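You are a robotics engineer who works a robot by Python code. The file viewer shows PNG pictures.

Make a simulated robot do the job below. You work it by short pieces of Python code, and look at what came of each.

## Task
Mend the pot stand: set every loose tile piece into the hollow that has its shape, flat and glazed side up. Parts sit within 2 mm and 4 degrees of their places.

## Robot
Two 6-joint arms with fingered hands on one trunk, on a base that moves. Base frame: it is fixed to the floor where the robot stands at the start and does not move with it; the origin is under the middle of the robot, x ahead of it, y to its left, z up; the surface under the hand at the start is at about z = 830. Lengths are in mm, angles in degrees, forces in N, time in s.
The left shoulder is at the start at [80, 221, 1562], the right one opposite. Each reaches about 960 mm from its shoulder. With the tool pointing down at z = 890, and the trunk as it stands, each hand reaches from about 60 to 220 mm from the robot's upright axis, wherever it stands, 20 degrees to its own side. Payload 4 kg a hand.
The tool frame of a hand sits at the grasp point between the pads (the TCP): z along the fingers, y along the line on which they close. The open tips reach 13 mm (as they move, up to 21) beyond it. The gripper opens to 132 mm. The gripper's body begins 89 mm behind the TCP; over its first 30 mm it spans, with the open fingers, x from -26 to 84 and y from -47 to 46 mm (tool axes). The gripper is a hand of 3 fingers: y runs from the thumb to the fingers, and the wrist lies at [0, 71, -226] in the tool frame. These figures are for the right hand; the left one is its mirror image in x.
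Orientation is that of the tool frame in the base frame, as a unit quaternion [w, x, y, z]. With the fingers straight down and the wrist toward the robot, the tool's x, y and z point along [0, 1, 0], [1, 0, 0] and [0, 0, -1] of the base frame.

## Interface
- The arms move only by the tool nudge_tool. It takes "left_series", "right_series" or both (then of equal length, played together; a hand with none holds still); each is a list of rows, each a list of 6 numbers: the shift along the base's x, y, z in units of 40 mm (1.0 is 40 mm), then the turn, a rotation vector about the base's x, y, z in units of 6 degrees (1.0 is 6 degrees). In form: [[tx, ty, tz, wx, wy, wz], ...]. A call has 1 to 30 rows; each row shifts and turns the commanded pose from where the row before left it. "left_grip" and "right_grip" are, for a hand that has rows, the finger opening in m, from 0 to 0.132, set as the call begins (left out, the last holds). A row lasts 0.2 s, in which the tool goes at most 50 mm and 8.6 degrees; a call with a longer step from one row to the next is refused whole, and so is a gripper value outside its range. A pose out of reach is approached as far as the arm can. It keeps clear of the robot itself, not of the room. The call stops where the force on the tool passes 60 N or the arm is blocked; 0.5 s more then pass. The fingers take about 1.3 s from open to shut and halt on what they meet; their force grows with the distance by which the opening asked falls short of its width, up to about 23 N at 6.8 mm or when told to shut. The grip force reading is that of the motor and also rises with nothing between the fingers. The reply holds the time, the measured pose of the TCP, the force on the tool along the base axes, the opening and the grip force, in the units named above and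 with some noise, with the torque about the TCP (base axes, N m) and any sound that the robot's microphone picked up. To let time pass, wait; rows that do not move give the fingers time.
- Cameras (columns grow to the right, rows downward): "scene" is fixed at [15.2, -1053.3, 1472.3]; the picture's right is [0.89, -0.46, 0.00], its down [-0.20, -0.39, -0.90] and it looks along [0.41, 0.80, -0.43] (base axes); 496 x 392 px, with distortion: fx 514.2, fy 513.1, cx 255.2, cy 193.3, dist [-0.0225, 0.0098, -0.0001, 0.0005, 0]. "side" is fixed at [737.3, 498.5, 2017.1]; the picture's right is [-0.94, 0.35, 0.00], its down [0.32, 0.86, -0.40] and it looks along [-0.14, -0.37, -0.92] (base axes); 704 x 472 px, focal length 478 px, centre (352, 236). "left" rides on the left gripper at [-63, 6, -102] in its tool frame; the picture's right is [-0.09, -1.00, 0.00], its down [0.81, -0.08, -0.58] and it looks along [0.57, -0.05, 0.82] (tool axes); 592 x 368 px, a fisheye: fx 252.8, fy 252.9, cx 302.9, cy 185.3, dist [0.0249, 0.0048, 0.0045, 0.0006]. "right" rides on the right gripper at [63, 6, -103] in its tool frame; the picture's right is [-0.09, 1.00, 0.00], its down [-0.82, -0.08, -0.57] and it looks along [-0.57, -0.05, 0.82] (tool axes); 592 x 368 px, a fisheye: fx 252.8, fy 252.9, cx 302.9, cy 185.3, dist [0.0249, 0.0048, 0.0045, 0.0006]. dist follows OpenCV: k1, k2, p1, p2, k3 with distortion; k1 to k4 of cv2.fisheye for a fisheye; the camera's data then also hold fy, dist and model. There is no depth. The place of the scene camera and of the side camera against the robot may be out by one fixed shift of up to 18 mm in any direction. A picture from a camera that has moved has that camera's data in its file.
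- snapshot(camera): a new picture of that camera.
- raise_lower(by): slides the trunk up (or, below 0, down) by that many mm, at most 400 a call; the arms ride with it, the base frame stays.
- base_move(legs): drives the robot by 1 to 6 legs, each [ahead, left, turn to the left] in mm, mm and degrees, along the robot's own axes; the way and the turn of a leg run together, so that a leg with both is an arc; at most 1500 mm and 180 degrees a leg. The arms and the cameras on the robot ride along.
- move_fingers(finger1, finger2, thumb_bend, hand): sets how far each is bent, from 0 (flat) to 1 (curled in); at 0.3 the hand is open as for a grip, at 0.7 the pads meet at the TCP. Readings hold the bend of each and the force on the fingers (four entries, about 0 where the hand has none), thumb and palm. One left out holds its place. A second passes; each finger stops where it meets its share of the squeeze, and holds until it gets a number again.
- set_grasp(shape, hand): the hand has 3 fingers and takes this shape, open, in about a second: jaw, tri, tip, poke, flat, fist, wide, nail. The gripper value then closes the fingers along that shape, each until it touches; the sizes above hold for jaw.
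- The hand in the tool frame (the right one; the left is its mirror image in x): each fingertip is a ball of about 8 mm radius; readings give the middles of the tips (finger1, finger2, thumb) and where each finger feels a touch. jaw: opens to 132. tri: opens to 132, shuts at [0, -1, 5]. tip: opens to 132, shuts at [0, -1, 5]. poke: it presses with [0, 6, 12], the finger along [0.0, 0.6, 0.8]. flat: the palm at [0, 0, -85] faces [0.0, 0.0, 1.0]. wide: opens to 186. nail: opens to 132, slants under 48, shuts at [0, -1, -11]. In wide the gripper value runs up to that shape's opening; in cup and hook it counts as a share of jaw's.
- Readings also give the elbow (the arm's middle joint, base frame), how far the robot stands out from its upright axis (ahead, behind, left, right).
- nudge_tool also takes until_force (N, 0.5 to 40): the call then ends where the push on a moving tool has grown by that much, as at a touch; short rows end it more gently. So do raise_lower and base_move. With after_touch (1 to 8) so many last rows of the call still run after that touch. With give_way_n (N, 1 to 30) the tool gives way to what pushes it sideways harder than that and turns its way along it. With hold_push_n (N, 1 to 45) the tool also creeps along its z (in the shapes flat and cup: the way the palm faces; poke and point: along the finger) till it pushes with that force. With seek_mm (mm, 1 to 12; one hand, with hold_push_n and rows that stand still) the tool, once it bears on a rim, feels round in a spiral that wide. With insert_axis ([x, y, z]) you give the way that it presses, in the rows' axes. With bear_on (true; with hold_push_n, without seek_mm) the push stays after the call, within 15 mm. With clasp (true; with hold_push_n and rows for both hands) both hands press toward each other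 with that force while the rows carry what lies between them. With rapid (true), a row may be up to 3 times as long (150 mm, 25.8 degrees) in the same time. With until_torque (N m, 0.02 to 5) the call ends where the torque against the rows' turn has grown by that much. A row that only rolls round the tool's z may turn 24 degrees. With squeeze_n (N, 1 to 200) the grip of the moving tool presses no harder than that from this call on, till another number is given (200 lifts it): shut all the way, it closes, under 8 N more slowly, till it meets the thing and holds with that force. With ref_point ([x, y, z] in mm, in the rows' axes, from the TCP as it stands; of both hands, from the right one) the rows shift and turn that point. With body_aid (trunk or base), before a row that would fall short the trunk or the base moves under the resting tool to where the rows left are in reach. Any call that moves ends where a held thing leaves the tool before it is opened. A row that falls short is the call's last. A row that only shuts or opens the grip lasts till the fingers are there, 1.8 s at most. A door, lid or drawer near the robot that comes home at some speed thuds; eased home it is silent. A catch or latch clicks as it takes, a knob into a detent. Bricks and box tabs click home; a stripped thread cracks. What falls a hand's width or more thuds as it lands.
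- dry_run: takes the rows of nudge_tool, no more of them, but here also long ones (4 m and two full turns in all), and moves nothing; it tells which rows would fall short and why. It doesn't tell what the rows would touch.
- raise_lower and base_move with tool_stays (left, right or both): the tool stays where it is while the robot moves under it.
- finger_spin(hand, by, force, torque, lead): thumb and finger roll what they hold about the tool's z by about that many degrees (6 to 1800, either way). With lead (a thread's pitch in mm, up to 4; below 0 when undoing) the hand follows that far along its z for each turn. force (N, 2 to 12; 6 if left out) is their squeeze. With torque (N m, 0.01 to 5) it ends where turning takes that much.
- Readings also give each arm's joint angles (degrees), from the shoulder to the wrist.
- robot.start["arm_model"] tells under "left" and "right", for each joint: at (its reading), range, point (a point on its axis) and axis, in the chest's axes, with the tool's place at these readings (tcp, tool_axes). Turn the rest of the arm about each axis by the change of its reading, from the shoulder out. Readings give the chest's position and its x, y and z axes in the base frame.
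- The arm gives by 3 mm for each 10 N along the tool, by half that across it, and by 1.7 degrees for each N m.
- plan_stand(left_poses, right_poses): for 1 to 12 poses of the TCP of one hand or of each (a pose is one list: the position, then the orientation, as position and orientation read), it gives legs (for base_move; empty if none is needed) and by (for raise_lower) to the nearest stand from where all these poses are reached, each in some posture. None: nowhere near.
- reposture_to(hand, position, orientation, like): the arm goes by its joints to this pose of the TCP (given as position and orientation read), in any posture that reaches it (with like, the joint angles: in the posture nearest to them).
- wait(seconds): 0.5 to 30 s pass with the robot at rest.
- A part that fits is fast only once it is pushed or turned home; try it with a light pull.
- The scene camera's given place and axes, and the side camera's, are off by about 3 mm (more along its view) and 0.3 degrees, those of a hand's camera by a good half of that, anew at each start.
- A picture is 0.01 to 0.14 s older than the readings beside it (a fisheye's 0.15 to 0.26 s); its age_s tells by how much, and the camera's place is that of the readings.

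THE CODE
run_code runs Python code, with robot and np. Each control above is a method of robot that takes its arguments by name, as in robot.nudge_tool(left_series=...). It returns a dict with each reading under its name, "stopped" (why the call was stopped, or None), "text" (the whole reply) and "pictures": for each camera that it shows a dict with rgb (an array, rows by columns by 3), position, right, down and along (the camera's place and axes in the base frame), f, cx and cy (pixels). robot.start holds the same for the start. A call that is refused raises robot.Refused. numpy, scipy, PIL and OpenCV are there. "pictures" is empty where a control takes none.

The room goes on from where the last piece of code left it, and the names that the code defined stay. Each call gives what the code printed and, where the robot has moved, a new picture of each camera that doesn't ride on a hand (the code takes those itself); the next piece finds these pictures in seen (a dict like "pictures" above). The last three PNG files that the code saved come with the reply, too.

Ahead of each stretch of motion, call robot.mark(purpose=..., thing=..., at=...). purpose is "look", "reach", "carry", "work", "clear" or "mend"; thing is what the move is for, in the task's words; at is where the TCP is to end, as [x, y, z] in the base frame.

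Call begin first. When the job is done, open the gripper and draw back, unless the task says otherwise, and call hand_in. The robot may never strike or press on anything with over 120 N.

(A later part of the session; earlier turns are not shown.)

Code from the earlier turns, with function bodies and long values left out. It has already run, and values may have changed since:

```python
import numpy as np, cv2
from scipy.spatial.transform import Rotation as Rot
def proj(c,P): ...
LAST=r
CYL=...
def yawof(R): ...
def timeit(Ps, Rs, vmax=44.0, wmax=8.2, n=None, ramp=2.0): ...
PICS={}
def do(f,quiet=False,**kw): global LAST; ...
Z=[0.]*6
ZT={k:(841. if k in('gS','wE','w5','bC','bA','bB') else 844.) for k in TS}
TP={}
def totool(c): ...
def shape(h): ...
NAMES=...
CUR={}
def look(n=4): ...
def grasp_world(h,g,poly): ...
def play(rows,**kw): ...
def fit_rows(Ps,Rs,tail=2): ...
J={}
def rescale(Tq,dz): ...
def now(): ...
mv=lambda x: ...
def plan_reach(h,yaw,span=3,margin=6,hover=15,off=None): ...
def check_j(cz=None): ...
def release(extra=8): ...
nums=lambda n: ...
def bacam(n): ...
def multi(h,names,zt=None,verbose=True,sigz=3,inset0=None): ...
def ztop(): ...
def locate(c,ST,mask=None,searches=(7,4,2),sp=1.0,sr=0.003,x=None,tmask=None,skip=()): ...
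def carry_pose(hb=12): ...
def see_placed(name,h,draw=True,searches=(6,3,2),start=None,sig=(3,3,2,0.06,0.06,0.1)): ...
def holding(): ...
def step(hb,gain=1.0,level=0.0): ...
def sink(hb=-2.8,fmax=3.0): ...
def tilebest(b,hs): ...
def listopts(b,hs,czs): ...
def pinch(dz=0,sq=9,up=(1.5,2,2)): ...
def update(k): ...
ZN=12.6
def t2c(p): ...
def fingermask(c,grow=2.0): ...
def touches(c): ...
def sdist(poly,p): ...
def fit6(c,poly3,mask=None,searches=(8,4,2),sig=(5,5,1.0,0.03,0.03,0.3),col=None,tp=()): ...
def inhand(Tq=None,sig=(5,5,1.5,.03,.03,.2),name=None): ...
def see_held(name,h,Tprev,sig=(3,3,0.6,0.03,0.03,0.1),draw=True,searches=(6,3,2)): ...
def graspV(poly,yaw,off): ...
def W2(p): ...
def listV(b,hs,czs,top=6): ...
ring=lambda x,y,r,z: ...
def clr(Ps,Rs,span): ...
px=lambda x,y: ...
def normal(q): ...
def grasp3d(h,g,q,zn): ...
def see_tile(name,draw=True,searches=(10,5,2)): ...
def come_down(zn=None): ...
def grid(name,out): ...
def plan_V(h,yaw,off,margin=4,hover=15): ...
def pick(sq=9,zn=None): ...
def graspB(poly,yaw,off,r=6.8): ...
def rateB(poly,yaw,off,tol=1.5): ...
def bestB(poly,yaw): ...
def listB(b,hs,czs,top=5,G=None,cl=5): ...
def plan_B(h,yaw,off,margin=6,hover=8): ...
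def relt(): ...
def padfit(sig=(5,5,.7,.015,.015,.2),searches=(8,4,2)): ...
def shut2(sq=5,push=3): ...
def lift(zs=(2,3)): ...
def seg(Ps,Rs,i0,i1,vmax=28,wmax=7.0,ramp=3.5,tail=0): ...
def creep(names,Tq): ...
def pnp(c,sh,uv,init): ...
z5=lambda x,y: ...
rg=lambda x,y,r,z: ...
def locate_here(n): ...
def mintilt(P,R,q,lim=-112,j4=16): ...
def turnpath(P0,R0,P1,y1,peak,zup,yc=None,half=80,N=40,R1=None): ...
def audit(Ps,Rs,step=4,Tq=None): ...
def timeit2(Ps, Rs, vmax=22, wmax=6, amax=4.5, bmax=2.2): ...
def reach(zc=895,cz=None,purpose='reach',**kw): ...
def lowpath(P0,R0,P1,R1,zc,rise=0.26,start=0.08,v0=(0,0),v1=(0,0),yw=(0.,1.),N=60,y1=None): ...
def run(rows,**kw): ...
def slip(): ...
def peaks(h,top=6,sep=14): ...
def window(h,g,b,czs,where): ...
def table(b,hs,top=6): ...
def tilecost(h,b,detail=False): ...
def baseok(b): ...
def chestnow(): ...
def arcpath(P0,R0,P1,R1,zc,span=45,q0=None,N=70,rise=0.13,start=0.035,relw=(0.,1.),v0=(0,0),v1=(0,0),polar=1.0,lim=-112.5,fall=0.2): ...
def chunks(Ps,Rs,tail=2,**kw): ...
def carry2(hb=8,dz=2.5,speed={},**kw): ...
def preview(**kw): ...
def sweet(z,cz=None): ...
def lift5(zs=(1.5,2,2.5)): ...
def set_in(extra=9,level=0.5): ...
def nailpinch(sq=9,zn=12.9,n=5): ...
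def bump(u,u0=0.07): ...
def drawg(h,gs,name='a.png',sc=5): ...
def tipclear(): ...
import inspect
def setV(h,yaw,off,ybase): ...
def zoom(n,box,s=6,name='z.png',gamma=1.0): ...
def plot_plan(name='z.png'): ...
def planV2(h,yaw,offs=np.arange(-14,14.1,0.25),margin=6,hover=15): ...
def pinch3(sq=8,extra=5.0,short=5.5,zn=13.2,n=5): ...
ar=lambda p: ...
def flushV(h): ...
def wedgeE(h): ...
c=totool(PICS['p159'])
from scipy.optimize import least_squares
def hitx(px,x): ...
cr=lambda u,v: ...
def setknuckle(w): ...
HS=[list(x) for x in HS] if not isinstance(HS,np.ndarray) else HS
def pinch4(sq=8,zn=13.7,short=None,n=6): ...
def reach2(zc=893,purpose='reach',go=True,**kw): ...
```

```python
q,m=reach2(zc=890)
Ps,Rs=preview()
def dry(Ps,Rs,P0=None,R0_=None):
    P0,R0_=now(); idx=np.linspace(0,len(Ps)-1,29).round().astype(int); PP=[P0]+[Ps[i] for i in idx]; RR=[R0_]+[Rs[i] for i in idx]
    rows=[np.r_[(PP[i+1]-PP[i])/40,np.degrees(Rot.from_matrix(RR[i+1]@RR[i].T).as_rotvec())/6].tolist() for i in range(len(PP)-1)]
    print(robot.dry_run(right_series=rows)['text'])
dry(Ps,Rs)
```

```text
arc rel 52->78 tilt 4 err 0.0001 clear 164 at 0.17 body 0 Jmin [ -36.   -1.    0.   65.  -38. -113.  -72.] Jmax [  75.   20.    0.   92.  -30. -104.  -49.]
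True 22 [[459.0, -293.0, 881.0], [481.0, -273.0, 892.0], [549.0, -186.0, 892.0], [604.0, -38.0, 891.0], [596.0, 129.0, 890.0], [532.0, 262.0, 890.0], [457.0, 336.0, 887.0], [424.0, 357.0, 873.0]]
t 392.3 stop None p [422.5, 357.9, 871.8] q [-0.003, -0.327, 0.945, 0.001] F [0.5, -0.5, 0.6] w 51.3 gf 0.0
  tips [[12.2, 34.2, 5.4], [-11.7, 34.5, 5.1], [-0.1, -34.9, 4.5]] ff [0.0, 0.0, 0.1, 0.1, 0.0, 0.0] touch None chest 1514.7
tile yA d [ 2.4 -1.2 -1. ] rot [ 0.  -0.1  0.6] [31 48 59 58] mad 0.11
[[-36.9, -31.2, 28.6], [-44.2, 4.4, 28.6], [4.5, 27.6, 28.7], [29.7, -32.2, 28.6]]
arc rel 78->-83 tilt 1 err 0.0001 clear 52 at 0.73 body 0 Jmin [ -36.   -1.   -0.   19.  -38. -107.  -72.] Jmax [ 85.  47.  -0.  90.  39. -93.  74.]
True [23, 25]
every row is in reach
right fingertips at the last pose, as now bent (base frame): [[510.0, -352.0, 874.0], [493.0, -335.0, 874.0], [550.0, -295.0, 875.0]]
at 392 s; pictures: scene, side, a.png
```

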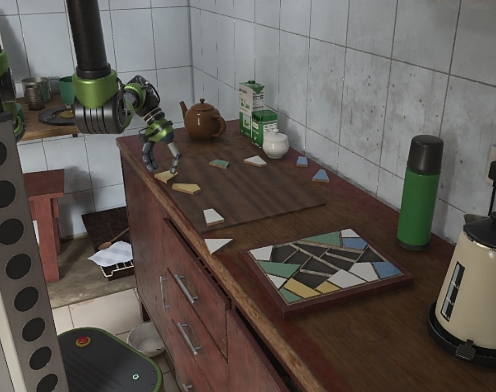

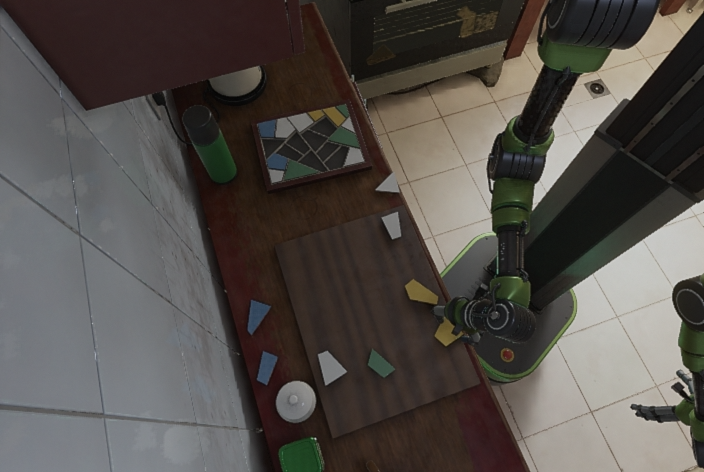

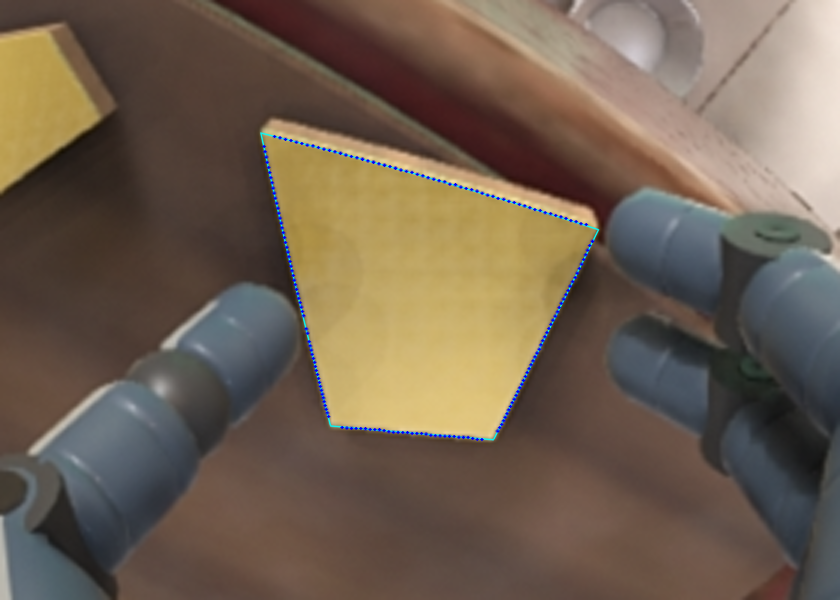

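```python
g=graspV(shape(20),-135.0,8.5); g['cost']=0; d=np.array([np.cos(np.radians(-135)),np.sin(np.radians(-135))]); w0=J['g']['w']
g['mid']=J['g']['mid']+0.5*np.array([-d[1],d[0]]); g['w']=w0; J['g']=g
P1,R=grasp3d(20,g,J['q'],13.8); print(((J['q']-P1)@R).round(1).tolist())
if pinch4(sq=8,zn=13.8,short=5.3):
    robot.mark(purpose='carry',thing=NAMES[J['k']],at=np.r_[J['g']['mid'],868].round().tolist()); lift5(); print(J['Tq'].round(1).tolist())
```

```text
[[-36.0, -28.5, 13.8], [-44.0, 6.9, 13.8], [4.1, 31.2, 13.8], [30.5, -28.2, 13.8]]
down d [-0.5  1.5  0.3] [ 0.1 -0.2  0.3] z 14.06 [31 41 53 61] mad 0.13 ff [0.0, 0.0, 0.1, 0.0, 0.0, 0.0] z read 857.4
held d [-0.4  1.6 -0.5] [ 0.  -0.1  0. ] top z under tips [13.5 13.4 13.3] [31 41 53 60] mad 0.11 touch off []
t 395.7 stop None p [424.5, 356.1, 859.0] q [-0.002, -0.341, 0.94, -0.001] F [-1.1, -1.1, 2.3] w 36.5 gf 8.3
  tips [[12.3, 25.2, 4.4], [-11.5, 27.3, 4.9], [0.1, -25.0, 3.1]] ff [3.3, 4.7, 0.0, 0.0, 6.9, 0.0] touch [[6.5, 25.5, 14.0], [-7.9, 26.2, 12.9], [-4.1, -26.7, 12.7]] chest 1514.7
   rel [[-5.8, 0.3, 9.6], [3.6, -1.1, 8.0], [-4.2, -1.7, 9.6]] ff [3.3 4.7 6.9]
   meanF [-0.49, -0.47, 2.56]
held d [ 0.  -1.4  0.4] [ 0.1 -0.   0.7] top z under tips [14.6 14.5 14.4] [31 24 44 33] mad 0.22 touch off [ 0.7 -0.6 -0.6]
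[[-36.0, -28.8, 14.2], [-44.6, 6.5, 14.2], [3.1, 31.6, 14.6], [30.6, -27.2, 14.5]]
nails engaged True
t 396.8 stop None p [424.8, 356.4, 864.2] q [-0.002, -0.341, 0.94, -0.001] F [-0.8, -0.3, -1.0] w 35.8 gf 8.5
  tips [[12.3, 25.2, 4.4], [-11.5, 27.3, 4.9], [-0.3, -25.6, 3.8]] ff [3.1, 4.2, 0.1, 0.0, 6.2, 0.1] touch [[7.2, 24.7, 14.3], [-8.0, 26.0, 13.8], [-4.2, -27.7, 14.1]] chest 1514.7
   rel [[-5.1, -0.5, 9.9], [3.5, -1.3, 8.9], [-3.9, -2.1, 10.3]] ff [3.1 4.2 6.2]
held d [ 0.2 -0.1  0.8] [-0.3  0.3 -0.1] top z under tips [15.1 15.1 15.2] [31 24 44 33] mad 0.25 touch off [ 0.8 -0.5  0.3]
holding True
[[-35.8, -28.9, 15.2], [-44.4, 6.5, 15.1], [3.4, 31.5, 15.1], [30.8, -27.4, 15.2]]
at 397 s; pictures: scene, side, c.png
```

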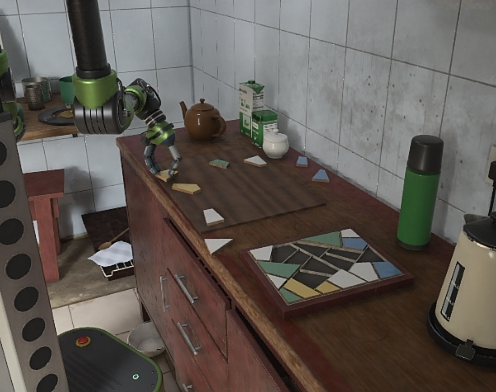

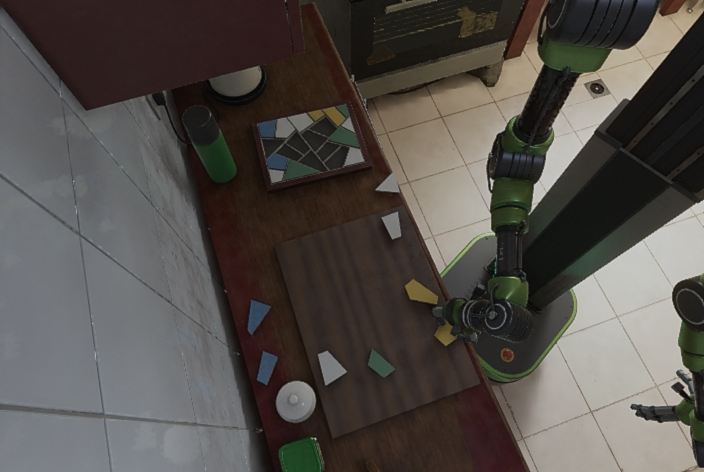

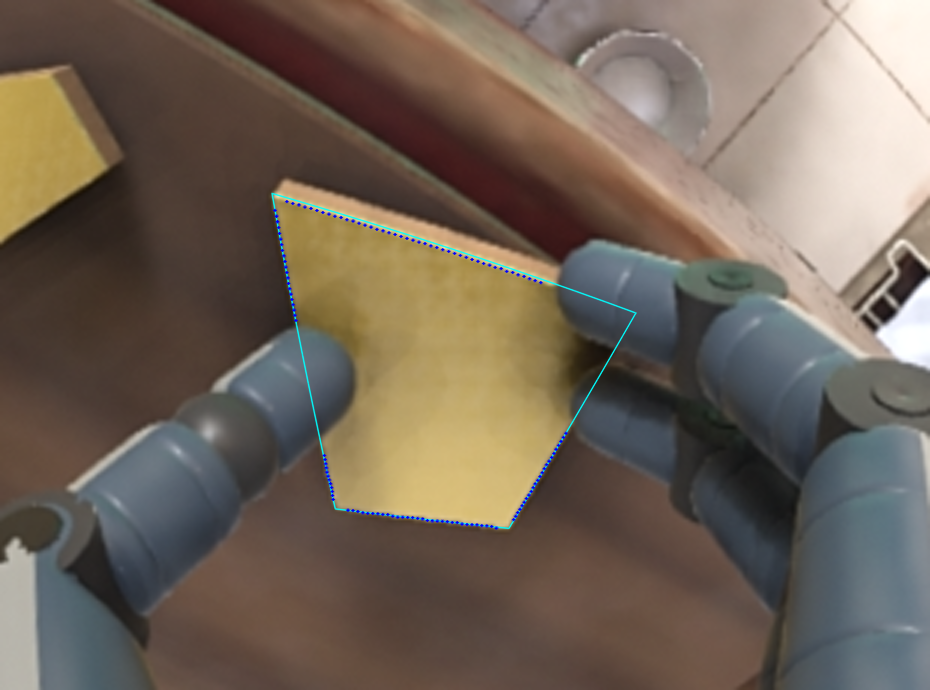

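```python
J['Tq']=rescale(J['Tq'],-0.6); setknuckle(36)
carry2(hb=8)
```

```text
arc rel 79->-82 tilt 1 err 0.0001 clear 51 at 0.73 body 0 Jmin [ -36.   -1.    0.   19.  -38. -107.  -73.] Jmax [ 85.  47.   0.  90.  38. -93.  73.]
[23, 25]
t 402.8 stop None p [732.6, 107.8, 883.7] q [0.005, 0.676, 0.737, 0.006] F [0.7, -0.7, -0.5] w 35.4 gf 7.9
  tips [[12.3, 25.2, 4.4], [-11.9, 26.6, 5.8], [-0.4, -25.0, 4.6]] ff [3.3, 4.3, 0.0, 0.1, 5.5, 0.1] touch [[6.8, 24.0, 13.7], [-6.9, 25.2, 14.3], [-5.6, -26.6, 14.1]] chest 1515.0
t 408.7 stop None p [525.6, -320.3, 880.8] q [0.001, 0.927, -0.374, -0.001] F [0.4, -0.4, -1.3] w 35.8 gf 7.7
  tips [[12.3, 25.2, 4.4], [-11.9, 26.6, 5.8], [-0.4, -25.0, 4.6]] ff [2.8, 3.6, 0.1, 0.0, 5.1, 0.1] touch [[7.0, 23.3, 14.1], [-7.0, 27.3, 14.2], [-4.8, -27.0, 14.7]] chest 1515.0
   rel [[-5.3, -1.9, 9.7], [4.9, 0.7, 8.4], [-4.4, -2.0, 10.1]] ff [2.8 3.6 5.1]
p169 in hand d [-0.24  0.23  0.55] [-0.2  1.2 -0.2] [30 16 44 27] mad 0.45 ztool 15.1 | cam [-0.6  0.2  0.3] 373 430 mad 0.18
   need [1.61 0.94] dyaw -0.54 tilt [-0.4  1.1] hb [7.2 7.4 8.4 8.4] gaps [ 1.5 -0.6  1.2  2.9] tcp [ 525.  -320.1  882.2] ff [2.8 3.6 5.1]
at 409 s; pictures: scene, side, a.png
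```

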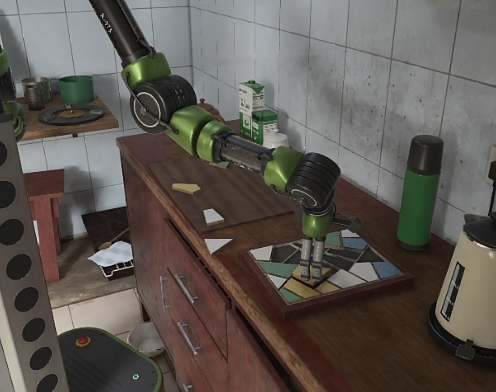

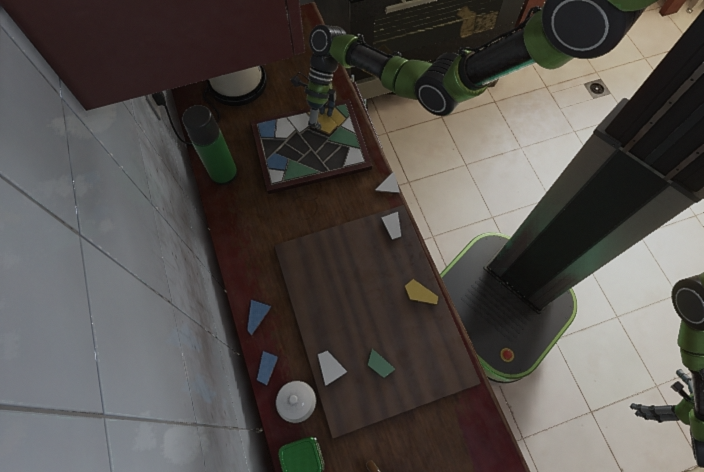

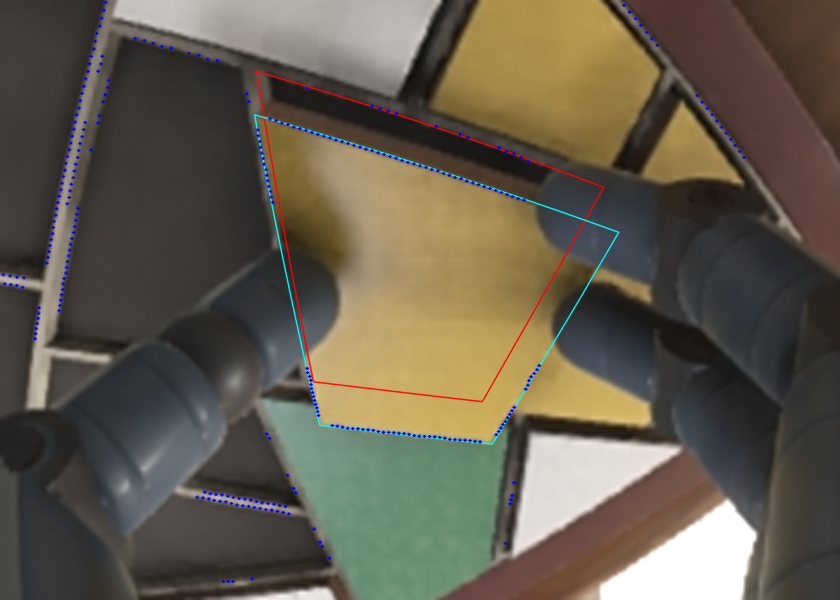

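```python
def refit(n,sgs=((1.5,1.5,0.5,0.008,0.008,0.05),(3,3,1,.05,.05,.1),(3,3,3,.1,.1,.1))):
    c=totool(PICS[n]); fm=fingermask(c,1); out=[]
    for sg in sgs:
        T,x,M,res=fit6(c,J['Tq'],fm,searches=(4,3,2),sig=sg); out.append(T)
        print(x[:3].round(2),np.degrees(x[3:]).round(1),'mad %.2f'%(1.48*np.median(abs(res))),T.round(1).tolist(),[(int((M[:,0]==i).sum()),round(float(np.median(res[M[:,0]==i])),2) if (M[:,0]==i).any() else None) for i in range(len(T))])
    return out
Ts=refit('p169'); _=refit('p168')
```

```text
[-0.24 -0.04  0.35] [-0.   0.3  0. ] mad 0.13 [[-35.8, -28.4, 16.2], [-44.3, 6.8, 16.2], [3.3, 31.5, 14.9], [30.4, -27.1, 14.5]] [(30, 0.05), (17, 0.05), (44, 0.05), (27, 0.09)]
[-0.23  0.01  0.28] [0.  0.5 0.1] mad 0.11 [[-35.8, -28.4, 16.2], [-44.3, 6.8, 16.3], [3.3, 31.6, 14.8], [30.4, -27.0, 14.2]] [(30, -0.0), (17, 0.05), (44, 0.0), (27, 0.07)]
[-0.33 -0.05  0.51] [-0.   0.3  0. ] mad 0.10 [[-35.9, -28.4, 16.4], [-44.3, 6.8, 16.4], [3.2, 31.5, 15.0], [30.3, -27.2, 14.7]] [(30, -0.0), (16, -0.04), (44, 0.0), (27, 0.01)]
[-0.49 -0.29 -0.19] [ 0.1 -0.3  0.4] mad 0.12 [[-35.9, -28.8, 15.4], [-44.6, 6.3, 15.4], [2.8, 31.4, 14.6], [30.3, -27.1, 14.3]] [(30, -0.05), (24, 0.0), (44, -0.14), (32, 0.01)]
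[-0.53 -0.32 -0.02] [ 0.1 -0.7  0.3] mad 0.09 [[-36.0, -28.8, 15.4], [-44.6, 6.3, 15.4], [2.9, 31.3, 14.9], [30.2, -27.2, 14.8]] [(30, 0.02), (24, 0.01), (44, -0.0), (32, 0.01)]
[-0.53 -0.33  0.01] [ 0.1 -0.7  0.3] mad 0.09 [[-36.0, -28.8, 15.4], [-44.6, 6.3, 15.4], [2.9, 31.3, 14.9], [30.2, -27.3, 14.8]] [(30, 0.03), (24, 0.01), (44, 0.01), (32, 0.01)]
at 409 s; pictures: none, as the robot has not moved
```

```python
J['Tq']=rescale(Ts[1],-0.7); J['usetouch']=False
J['s']=see_held('p169',20,J['Tq'],sig=(1,1,0.2,0.01,0.01,0.02),searches=(4,2)); J['Tq']=J['s']['Tq']
d=set_in(extra=9,level=0.8)
```

```text
p169 in hand d [-0.01 -0.    0.01] [ 0. -0. -0.] [30 17 44 27] mad 0.11 ztool 14.7 | cam [-0.6  0.2  0.3] 373 430 mad 0.18
   need [1.45 1.17] dyaw -0.41 tilt [-0.8  1.4] hb [7.4 7.5 8.9 9.2] gaps [ 2.  -0.3  1.2  3.2] tcp [ 525.  -320.1  882.2] ff [2.8 3.6 5.1]
p170 in hand d [ 0.   -0.01 -0.01] [ 0.  -0.   0.1] [30 22 44 26] mad 0.10 ztool 14.7 | cam [0.2 0.3 0.2] 385 448 mad 0.16
   need [-0.28  0.05] dyaw 0.67 tilt [-0.3  0. ] hb [2.1 2.  2.1 2.4] gaps [1.9 1.6 1.2 1.2] tcp [ 526.7 -319.5  875.8] ff [2.7 3.7 5.1]
   cmd [ 1.64  0.7  -6.15  1.1   0.62 -0.41] got [ 1.76  0.52 -6.44]
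p171 in hand d [-0.02  0.08 -0.04] [ 0.1 -0.  -0. ] [30 22 44 26] mad 0.09 ztool 14.6 | cam [0.6 0.6 0.3] 363 446 mad 0.17
   need [-0.2  -0.07] dyaw 0.65 tilt [-0.4 -0.1] hb [-1.9 -2.1 -2.1 -1.7] gaps [1.8 1.6 1.3 1.2] tcp [ 526.7 -319.4  871.7] ff [2.8 3.6 5.2]
   sunk got [-0.01  0.14 -4.14]
t 413.2 stop None p [527.8, -320.0, 880.3] q [-0.006, 0.925, -0.381, -0.008] F [-0.4, -0.1, 0.5] w 43.7 gf 0.0
  tips [[11.6, 30.5, 5.2], [-12.0, 30.1, 4.7], [-0.3, -30.7, 3.8]] ff [0.0, 0.0, 0.0, 0.0, 0.1, 0.0] touch None chest 1515.0
p172 H20 free: d [ 0.14  0.97 -0.65] [ 0.6  0.1 -0.4] res 0.10 | flat: d [0.35 0.7 ] yaw -0.6 res 0.16 [30 39 52 37] | ribs 430 491 mad 0.18
at 413 s; pictures: scene, side, a.png, b.png
```

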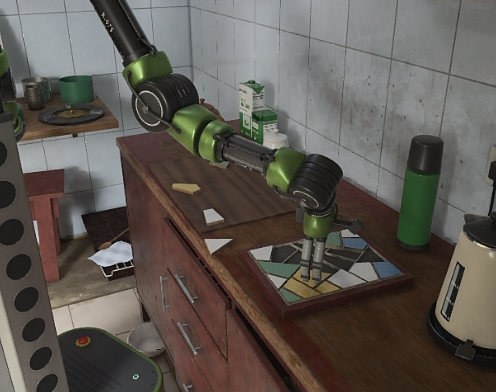

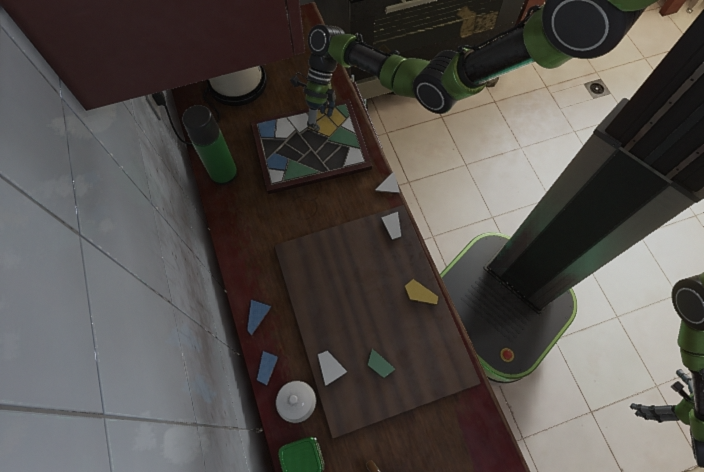

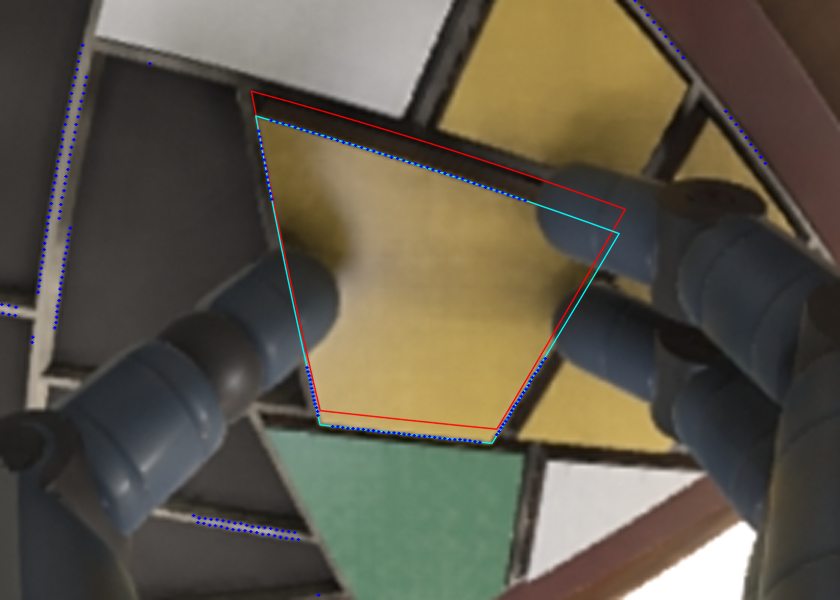

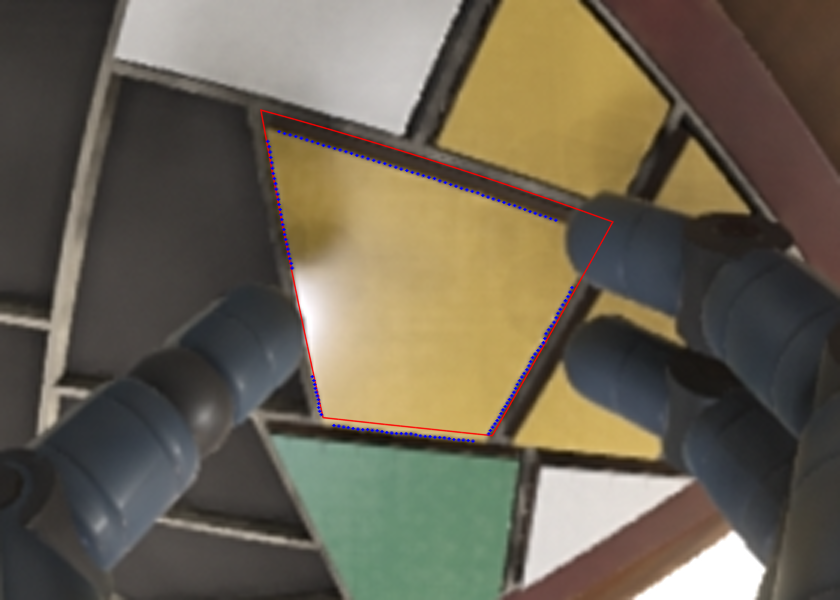

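```python
for yaw in (30,-150):
    plan_reach(19,yaw,span=1,margin=5); J['open']=42.; setknuckle(42); print(J['hover'][0].round(),yawof(J['hover'][1]))
    for cz in (1400,1420,1440,1460,1480): print(cz); check_j(cz)
```

```text
wB yaw 30.0 off -1.0 w 48.6 ang 15 worst 15 ds 6.1 com 2.9 nang [14. 14. 15.] edges [3, 3, 1] cost 17
[735. 340. 873.] 9.552225534417069
1400
  hover False [   2.   59.    0.   12.   10. -110.   15.] clear 10 body 0
  pick False [   2.   58.    0.   12.   10. -109.   15.] clear -2 body 0
  over True [  64.   25.    0.   77.  -40. -113.  -81.] clear 118 body 0
  place True [  64.   25.    0.   74.  -40. -111.  -79.] clear 117 body 0
1420
  hover False [   2.   58.    0.   12.   10. -109.   14.] clear 10 body 0
  pick False [   2.   57.    0.   12.   10. -108.   14.] clear -2 body 0
  over True [  64.   25.    0.   74.  -40. -110.  -78.] clear 118 body 0
  place True [  64.   25.    0.   71.  -39. -108.  -77.] clear 117 body 0
1440
  hover False [   2.   57.    0.   12.   10. -108.   14.] clear 10 body 0
  pick False [   2.   56.    0.   12.   10. -107.   14.] clear -2 body 0
  over True [  64.   25.    0.   70.  -39. -108.  -76.] clear 118 body 0
  place True [  64.   25.    0.   67.  -38. -106.  -74.] clear 117 body 0
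1460
  hover False [   2.   55.    0.   12.   10. -106.   14.] clear 10 body 0
  pick False [   2.   54.    0.   12.   10. -105.   14.] clear -2 body 0
  over True [  64.   25.    0.   67.  -38. -105.  -74.] clear 118 body 0
  place True [  64.   25.    0.   64.  -38. -103.  -72.] clear 117 body 0
1480
  hover False [   2.   54.    0.   12.   10. -105.   14.] clear 10 body 0
  pick False [   2.   53.    0.   12.   10. -104.   14.] clear -2 body 0
  over True [  64.   25.    0.   63.  -38. -102.  -72.] clear 118 body 0
  place True [  64.   26.    0.   59.  -37. -100.  -70.] clear 117 body 0
wB yaw -150.0 off 1.0 w 48.7 ang 15 worst 15 ds -6.3 com 2.7 nang [15. 15. 14.] edges [1, 1, 3] cost 17
[731. 339. 873.] -170.44777446558294
1400
  hover True [  -2.   22.   -0.   80.  -13.  -64. -160.] clear 14 body 0
  pick True [  -2.   21.   -0.   78.  -13.  -62. -159.] clear 4 body 0
  over True [ 79.  19.   0.  85.  40. -97. 104.] clear 132 body 0
  place True [ 79.  19.   0.  83.  40. -95. 103.] clear 132 body 0
1420
  hover True [  -2.   21.   -0.   77.  -14.  -61. -159.] clear 14 body 0
  pick True [  -2.   21.   -0.   75.  -14.  -58. -158.] clear 4 body 0
  over True [ 79.  19.   0.  83.  40. -95. 102.] clear 132 body 0
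  place True [ 79.  19.   0.  80.  40. -93. 101.] clear 132 body 0
1440
  hover True [  -2.   21.   -0.   74.  -14.  -58. -158.] clear 14 body 0
  pick True [  -2.   21.   -0.   71.  -14.  -55. -157.] clear 4 body 0
  over True [ 79.  19.   0.  80.  40. -92. 100.] clear 132 body 0
  place True [ 79.  19.   0.  77.  40. -90.  98.] clear 132 body 0
1460
  hover True [  -2.   22.   -0.   70.  -15.  -54. -157.] clear 14 body 0
  pick True [  -2.   22.   -0.   67.  -15.  -52. -156.] clear 4 body 0
  over True [ 79.  19.   0.  76.  40. -90.  98.] clear 132 body 0
  place True [ 79.  19.   0.  73.  40. -87.  96.] clear 132 body 0
1480
  hover True [  -2.   22.   -0.   66.  -15.  -51. -156.] clear 14 body 0
  pick True [  -2.   22.   -0.   63.  -16.  -48. -155.] clear 4 body 0
  over True [ 79.  19.   0.  73.  40. -87.  96.] clear 132 body 0
  place True [ 79.  19.   0.  69.  40. -85.  94.] clear 132 body 0
at 413 s; pictures: none, as the robot has not moved
```

```python
def planE(h,yaw,extra=12.5,hover=15,span=1,off=None):
    plan_reach(h,yaw,span=span,off=off); g=J['g']; d=np.array([np.cos(np.radians(g['yaw'])),np.sin(np.radians(g['yaw']))]); g['mid']=g['mid']+1.0*d
    J['open']=round(g['w']-17+extra,1); k=J['k']; xy,R=grasp_world(h,g,TP[k]); J['hover']=(np.r_[xy,ZT[k]+ZN+hover],R); setknuckle(J['open']); print('open',J['open'])
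planE(19,-150,hover=20); tipclear(); check_j(); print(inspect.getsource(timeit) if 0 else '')
Ps,Rs=preview(); print(np.array(Ps)[::7].round().tolist())
Ps,Rs=reach2(go=False)
```

```text
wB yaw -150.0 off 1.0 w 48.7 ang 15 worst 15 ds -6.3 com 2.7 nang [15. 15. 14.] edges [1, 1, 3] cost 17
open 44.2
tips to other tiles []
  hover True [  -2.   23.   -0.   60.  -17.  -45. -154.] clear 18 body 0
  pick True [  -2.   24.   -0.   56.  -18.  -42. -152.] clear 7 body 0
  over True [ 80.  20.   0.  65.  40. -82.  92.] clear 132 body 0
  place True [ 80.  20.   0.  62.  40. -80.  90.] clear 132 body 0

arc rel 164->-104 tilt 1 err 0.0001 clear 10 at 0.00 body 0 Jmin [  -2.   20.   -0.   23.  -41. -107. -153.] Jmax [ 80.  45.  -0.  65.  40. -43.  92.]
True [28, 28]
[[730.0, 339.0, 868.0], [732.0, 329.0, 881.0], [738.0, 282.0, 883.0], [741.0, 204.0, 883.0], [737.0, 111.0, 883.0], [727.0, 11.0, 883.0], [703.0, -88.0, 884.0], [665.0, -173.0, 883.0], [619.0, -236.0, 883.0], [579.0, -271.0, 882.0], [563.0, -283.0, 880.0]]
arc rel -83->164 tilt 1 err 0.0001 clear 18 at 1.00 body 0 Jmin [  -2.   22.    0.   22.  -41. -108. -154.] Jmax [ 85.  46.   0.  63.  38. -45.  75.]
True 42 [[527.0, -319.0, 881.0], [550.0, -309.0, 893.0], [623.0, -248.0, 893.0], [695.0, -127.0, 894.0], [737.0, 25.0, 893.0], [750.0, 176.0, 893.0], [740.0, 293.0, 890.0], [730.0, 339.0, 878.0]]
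at 413 s; pictures: none, as the robot has not moved
```

```python
q,m=reach2(zc=892); n=CUR['pic']; zoom(n,(0,0,592,368),2)
```

```text
arc rel -83->164 tilt 1 err 0.0001 clear 18 at 1.00 body 0 Jmin [  -2.   22.    0.   22.  -41. -108. -154.] Jmax [ 85.  46.   0.  63.  38. -45.  75.]
True 42 [[527.0, -319.0, 881.0], [549.0, -308.0, 892.0], [622.0, -248.0, 892.0], [695.0, -127.0, 893.0], [736.0, 25.0, 892.0], [749.0, 176.0, 892.0], [740.0, 293.0, 889.0], [730.0, 339.0, 878.0]]
t 418.0 stop None p [729.6, -15.4, 891.5] q [0.007, 0.457, 0.889, -0.004] F [0.9, -0.3, 0.1] w 44.1 gf 0.0
  tips [[11.6, 30.5, 5.2], [-12.5, 30.2, 4.7], [-0.3, -30.7, 3.8]] ff [0.0, 0.0, 0.0, 0.0, 0.0, 0.0] touch None chest 1515.0
t 422.8 stop None p [730.7, 340.0, 875.8] q [0.001, 0.764, -0.646, 0.002] F [-0.4, -0.1, -0.4] w 44.1 gf 0.1
  tips [[11.6, 30.5, 5.2], [-12.5, 30.2, 4.7], [-0.3, -30.7, 3.8]] ff [0.0, 0.0, 0.0, 0.0, 0.0, 0.0] touch None chest 1515.2
tile wB d [-1.  -0.2  2.6] rot [ 0. -0.  0.] [50 55 18 60] mad 0.14
[[-30.1, -30.9, 31.3], [-27.8, 28.0, 31.1], [37.7, 11.0, 31.2], [41.5, -12.5, 31.3]]
at 423 s; pictures: scene, side, a.png, z.png
```

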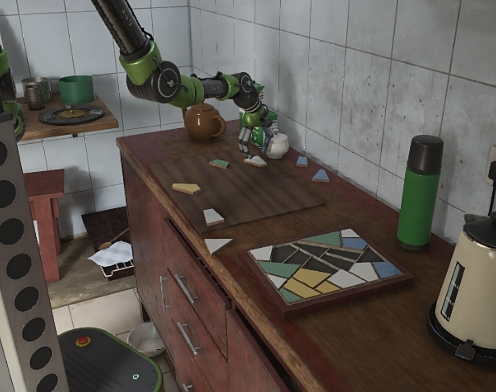

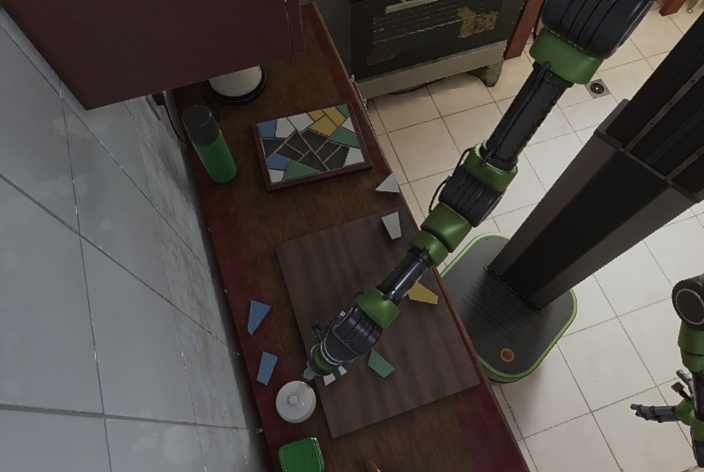

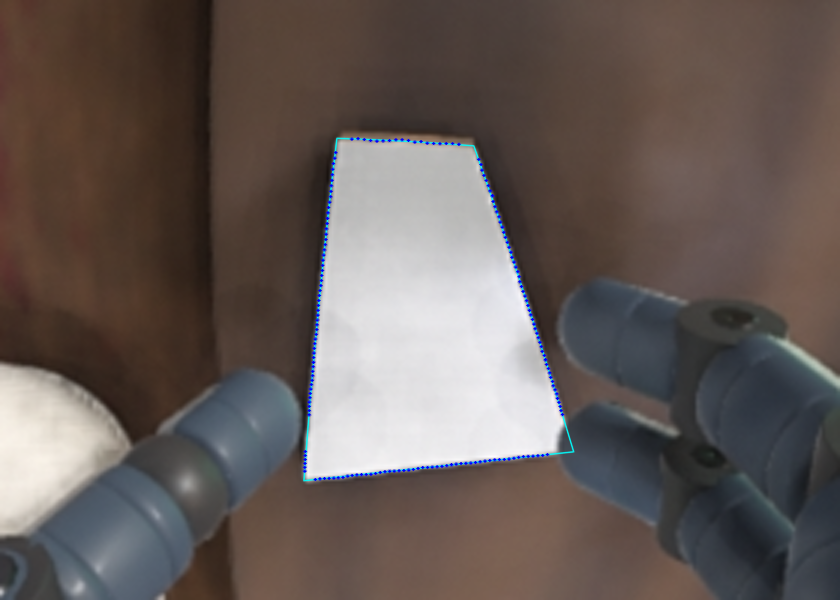

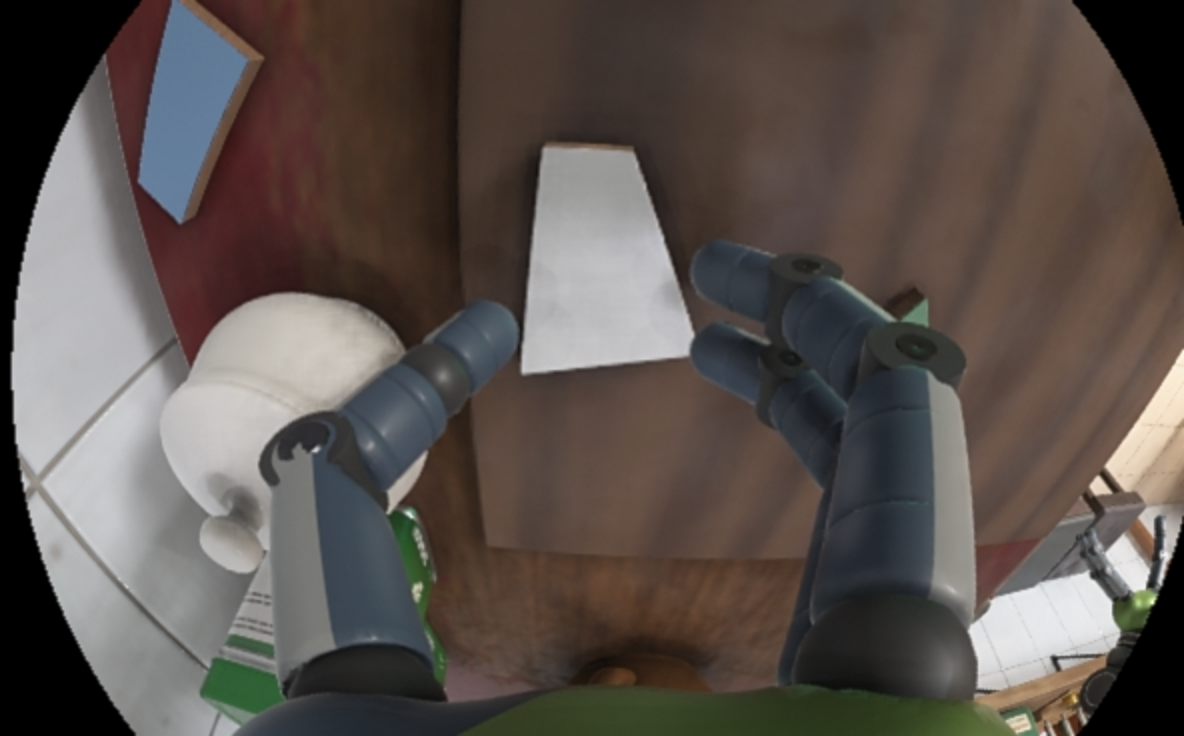

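```python
ok=pinch4(sq=8,zn=13.0,short=None)
if ok:
    robot.mark(purpose='carry',thing=NAMES[J['k']],at=np.r_[J['g']['mid'],868].round().tolist()); lift5(); print(J['Tq'].round(1).tolist())
```

```text
down d [-1.2  0.2  0.3] [0.  0.2 0.1] z 13.28 [53 47 18 50] mad 0.17 ff [0.0, 0.1, 0.1, 0.0, 0.0, 0.0] z read 858.0
held d [-1.5 -0.5 -1.1] [0. 0. 0.] top z under tips [11.9 12.  11.9] [53 50 18 48] mad 0.16 touch off []
t 426.4 stop None p [728.0, 338.3, 859.9] q [0.001, 0.764, -0.646, 0.001] F [-1.1, -0.9, 2.2] w 31.1 gf 8.4
  tips [[12.4, 16.5, 5.4], [-11.6, 23.2, 5.7], [-0.5, -24.9, 2.7]] ff [2.7, 4.4, 0.0, 0.1, 4.8, 0.1] touch [[7.6, 15.2, 13.5], [-14.3, 21.0, 13.2], [-4.8, -26.1, 12.8]] chest 1513.8
   rel [[-4.8, -1.3, 8.1], [-2.7, -2.2, 7.5], [-4.3, -1.2, 10.1]] ff [2.7 4.4 4.8]
   meanF [-0.51, -0.2, 1.9]
held d [ 1.1  0.  -1. ] [ 0.2  0.1 -0.2] top z under tips [13.  13.2 12.9] [51 14 18 39] mad 0.18 touch off [-1.1 -1.   0.6]
[[-32.0, -33.3, 13.0], [-29.7, 25.5, 13.3], [35.9, 8.4, 12.8], [39.6, -15.1, 12.7]]
nails engaged True
t 427.6 stop None p [728.3, 338.6, 862.6] q [0.001, 0.764, -0.646, 0.002] F [-0.5, -0.4, 0.0] w 30.2 gf 5.5
  tips [[12.4, 16.5, 5.4], [-11.6, 23.2, 5.7], [-0.5, -24.9, 2.7]] ff [1.1, 1.4, 0.0, 0.0, 2.8, 0.1] touch [[6.3, 16.5, 14.7], [-15.9, 22.3, 13.4], [-5.1, -26.1, 13.0]] chest 1515.4
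   rel [[-6.1, 0.0, 9.3], [-4.3, -0.9, 7.7], [-4.6, -1.2, 10.3]] ff [1.1 1.4 2.8]
held d [-0.   0.1  0.1] [0.1 0.2 0.1] top z under tips [13.2 13.4 13. ] [51 14 18 38] mad 0.13 touch off [-0.2 -0.2  0.6]
holding True
[[-32.0, -33.3, 13.2], [-29.7, 25.5, 13.6], [35.8, 8.5, 12.9], [39.6, -15.0, 12.7]]
at 428 s; pictures: scene, side, c.png
```

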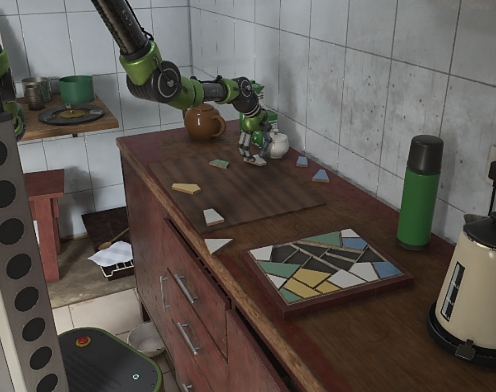

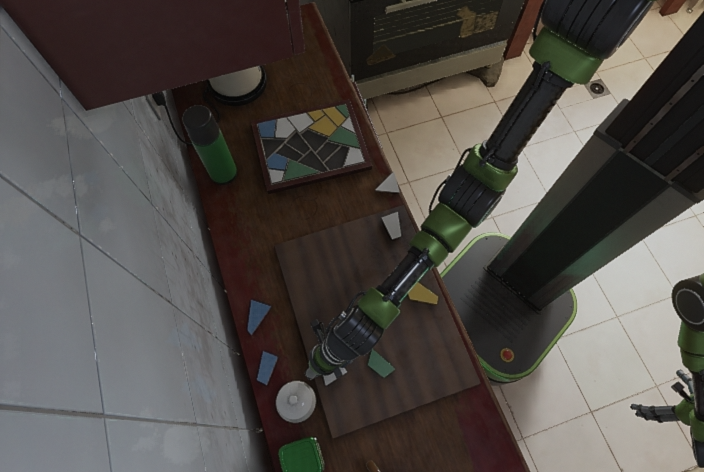

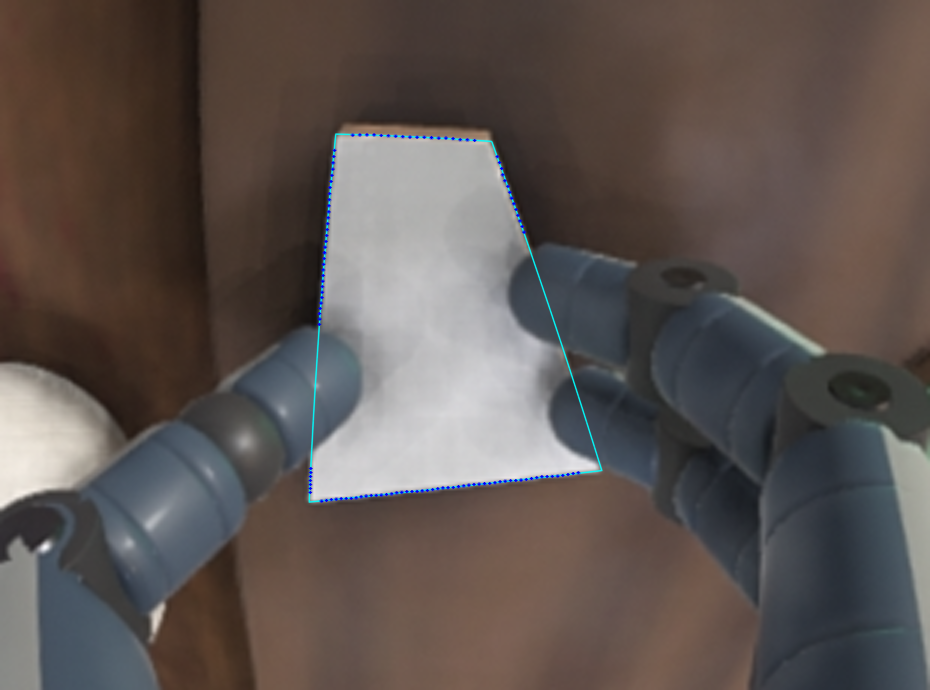

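```python
r=do(robot.wait,seconds=0.5); relt(); inhand(sig=(2,2,1.5,.02,.02,.1)); print(J['Tq'].round(1).tolist(), r.get('right_mean force'))
def lowcarry(hb=8,zlow=None,ya=70,yb=-90,dz=2.0,**kw):
    P1,R1_=carry_pose(hb); P0,Rr0=now(); sp=max(np.linalg.norm(J['Tq'][:,:2],axis=1).max(),J['g']['w']/2+10)
    zlow=P0[2]+2 if zlow is None else zlow
    Ps,Rs=arcpath(P0,Rr0,np.r_[P1[:2],zlow],R1_,zlow,span=sp,**kw); Ps=np.array(Ps); sm=lambda x:np.clip(x,0,1)**2*(3-2*np.clip(x,0,1))
    L=np.r_[0,np.cumsum(np.linalg.norm(np.diff(Ps[:,:2],axis=0),axis=1))]
    Ps[:,2]+=sm((ya-Ps[:,1])/(ya-yb))*(P1[2]+dz-zlow)-dz*sm(1-(L[-1]-L)/60)
    return list(Ps),Rs
setknuckle(31); Ps,Rs=lowcarry(); print(np.array(Ps)[::5].round().tolist()); print(audit(Ps,Rs)); print([len(p) for p in chunks(Ps,Rs)])
```

```text
t 428.1 stop None p [728.3, 338.4, 862.8] q [0.001, 0.764, -0.646, 0.002] F [0.1, -0.3, -0.9] w 30.2 gf 5.7
  tips [[12.4, 16.5, 5.4], [-11.6, 23.2, 5.7], [-0.5, -24.9, 2.7]] ff [1.1, 1.4, 0.0, 0.0, 2.8, 0.0] touch [[7.1, 15.6, 13.9], [-15.2, 22.2, 12.8], [-5.2, -26.7, 12.9]] chest 1515.4
   rel [[-5.3, -0.9, 8.5], [-3.6, -1.0, 7.1], [-4.7, -1.8, 10.2]] ff [1.1 1.4 2.8]
held d [-0.2 -0.   0.2] [ 0.1 -0.7  0.3] top z under tips [13.5 13.5 13.1] [51 14 18 38] mad 0.13 touch off [-0.8  0.1  1. ]
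[[-32.0, -33.5, 12.9], [-30.0, 25.3, 13.5], [35.6, 8.6, 13.4], [39.5, -14.8, 13.2]] [-0.06, 0.03, -0.45]
arc rel 164->-104 tilt 1 err 0.0001 clear 12 at 0.00 body 0 Jmin [  -2.   21.    0.   20.  -41. -105. -153.] Jmax [ 80.  45.   0.  61.  40. -43.  89.]
[[729.0, 338.0, 864.0], [729.0, 335.0, 866.0], [732.0, 312.0, 866.0], [735.0, 270.0, 866.0], [734.0, 215.0, 866.0], [730.0, 151.0, 866.0], [723.0, 82.0, 867.0], [715.0, 12.0, 872.0], [700.0, -58.0, 882.0], [677.0, -122.0, 883.0], [648.0, -179.0, 883.0], [617.0, -224.0, 883.0], [589.0, -257.0, 882.0], [570.0, -277.0, 881.0], [562.0, -284.0, 881.0]]
0 [729. 338. 864.] -170 [  -2.   23.    0.   57.  -17.  -43. -153.] e 0.000 clear 12 
4 [729. 337. 865.] -171 [  -2.   23.    0.   57.  -18.  -43. -152.] e 0.000 clear 13 
8 [731. 324. 866.] -177 [  -1.   23.    0.   58.  -22.  -45. -146.] e 0.000 clear 24 
12 [733. 297. 866.] 171 [   0.   22.    0.   59.  -29.  -50. -133.] e 0.000 clear 53 
16 [735. 260. 866.] 154 [   2.   22.    0.   59.  -35.  -58. -117.] e 0.000 clear 95 
20 [734. 215. 866.] 133 [   5.   23.    0.   57.  -40.  -68. -101.] e 0.000 clear 120 
24 [731. 164. 866.] 108 [ 10.  26.   0.  53. -41. -80. -84.] e 0.000 clear 143 
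28 [726. 110. 867.] 81 [ 16.  29.   0.  48. -38. -92. -67.] e 0.000 clear 126 
32 [720.  54. 867.] 52 [  23.   34.    0.   40.  -30. -101.  -48.] e 0.000 clear 101 
36 [713.  -2. 874.] 22 [  32.   38.    0.   34.  -18. -107.  -27.] e 0.000 clear 88 
40 [700. -58. 882.] -8 [  41.   40.    0.   32.   -5. -110.   -7.] e 0.000 clear 96 
44 [ 682. -110.  883.] -38 [  50.   39.    0.   34.    9. -111.   14.] e 0.000 clear 63 
48 [ 660. -158.  883.] -65 [  58.   36.    0.   40.   21. -108.   33.] e 0.000 clear 67 
52 [ 635. -198.  883.] -90 [  65.   32.    0.   47.   31. -104.   51.] e 0.000 clear 91 
56 [ 611. -232.  883.] -112 [ 71.  28.   0.  53.  36. -97.  66.] e 0.000 clear 107 
60 [ 589. -257.  882.] -129 [ 75.  24.   0.  59.  39. -91.  78.] e 0.000 clear 144 
64 [ 573. -274.  881.] -142 [ 78.  22.   0.  62.  40. -85.  86.] e 0.000 clear 136 
68 [ 564. -283.  881.] -149 [ 80.  21.   0.  64.  40. -82.  90.] e 0.000 clear 132 
70 [ 562. -284.  881.] -150 [ 80.  20.   0.  64.  40. -82.  91.] e 0.000 clear 132 
None
[27, 28]
at 428 s; pictures: scene, side, c.png
```

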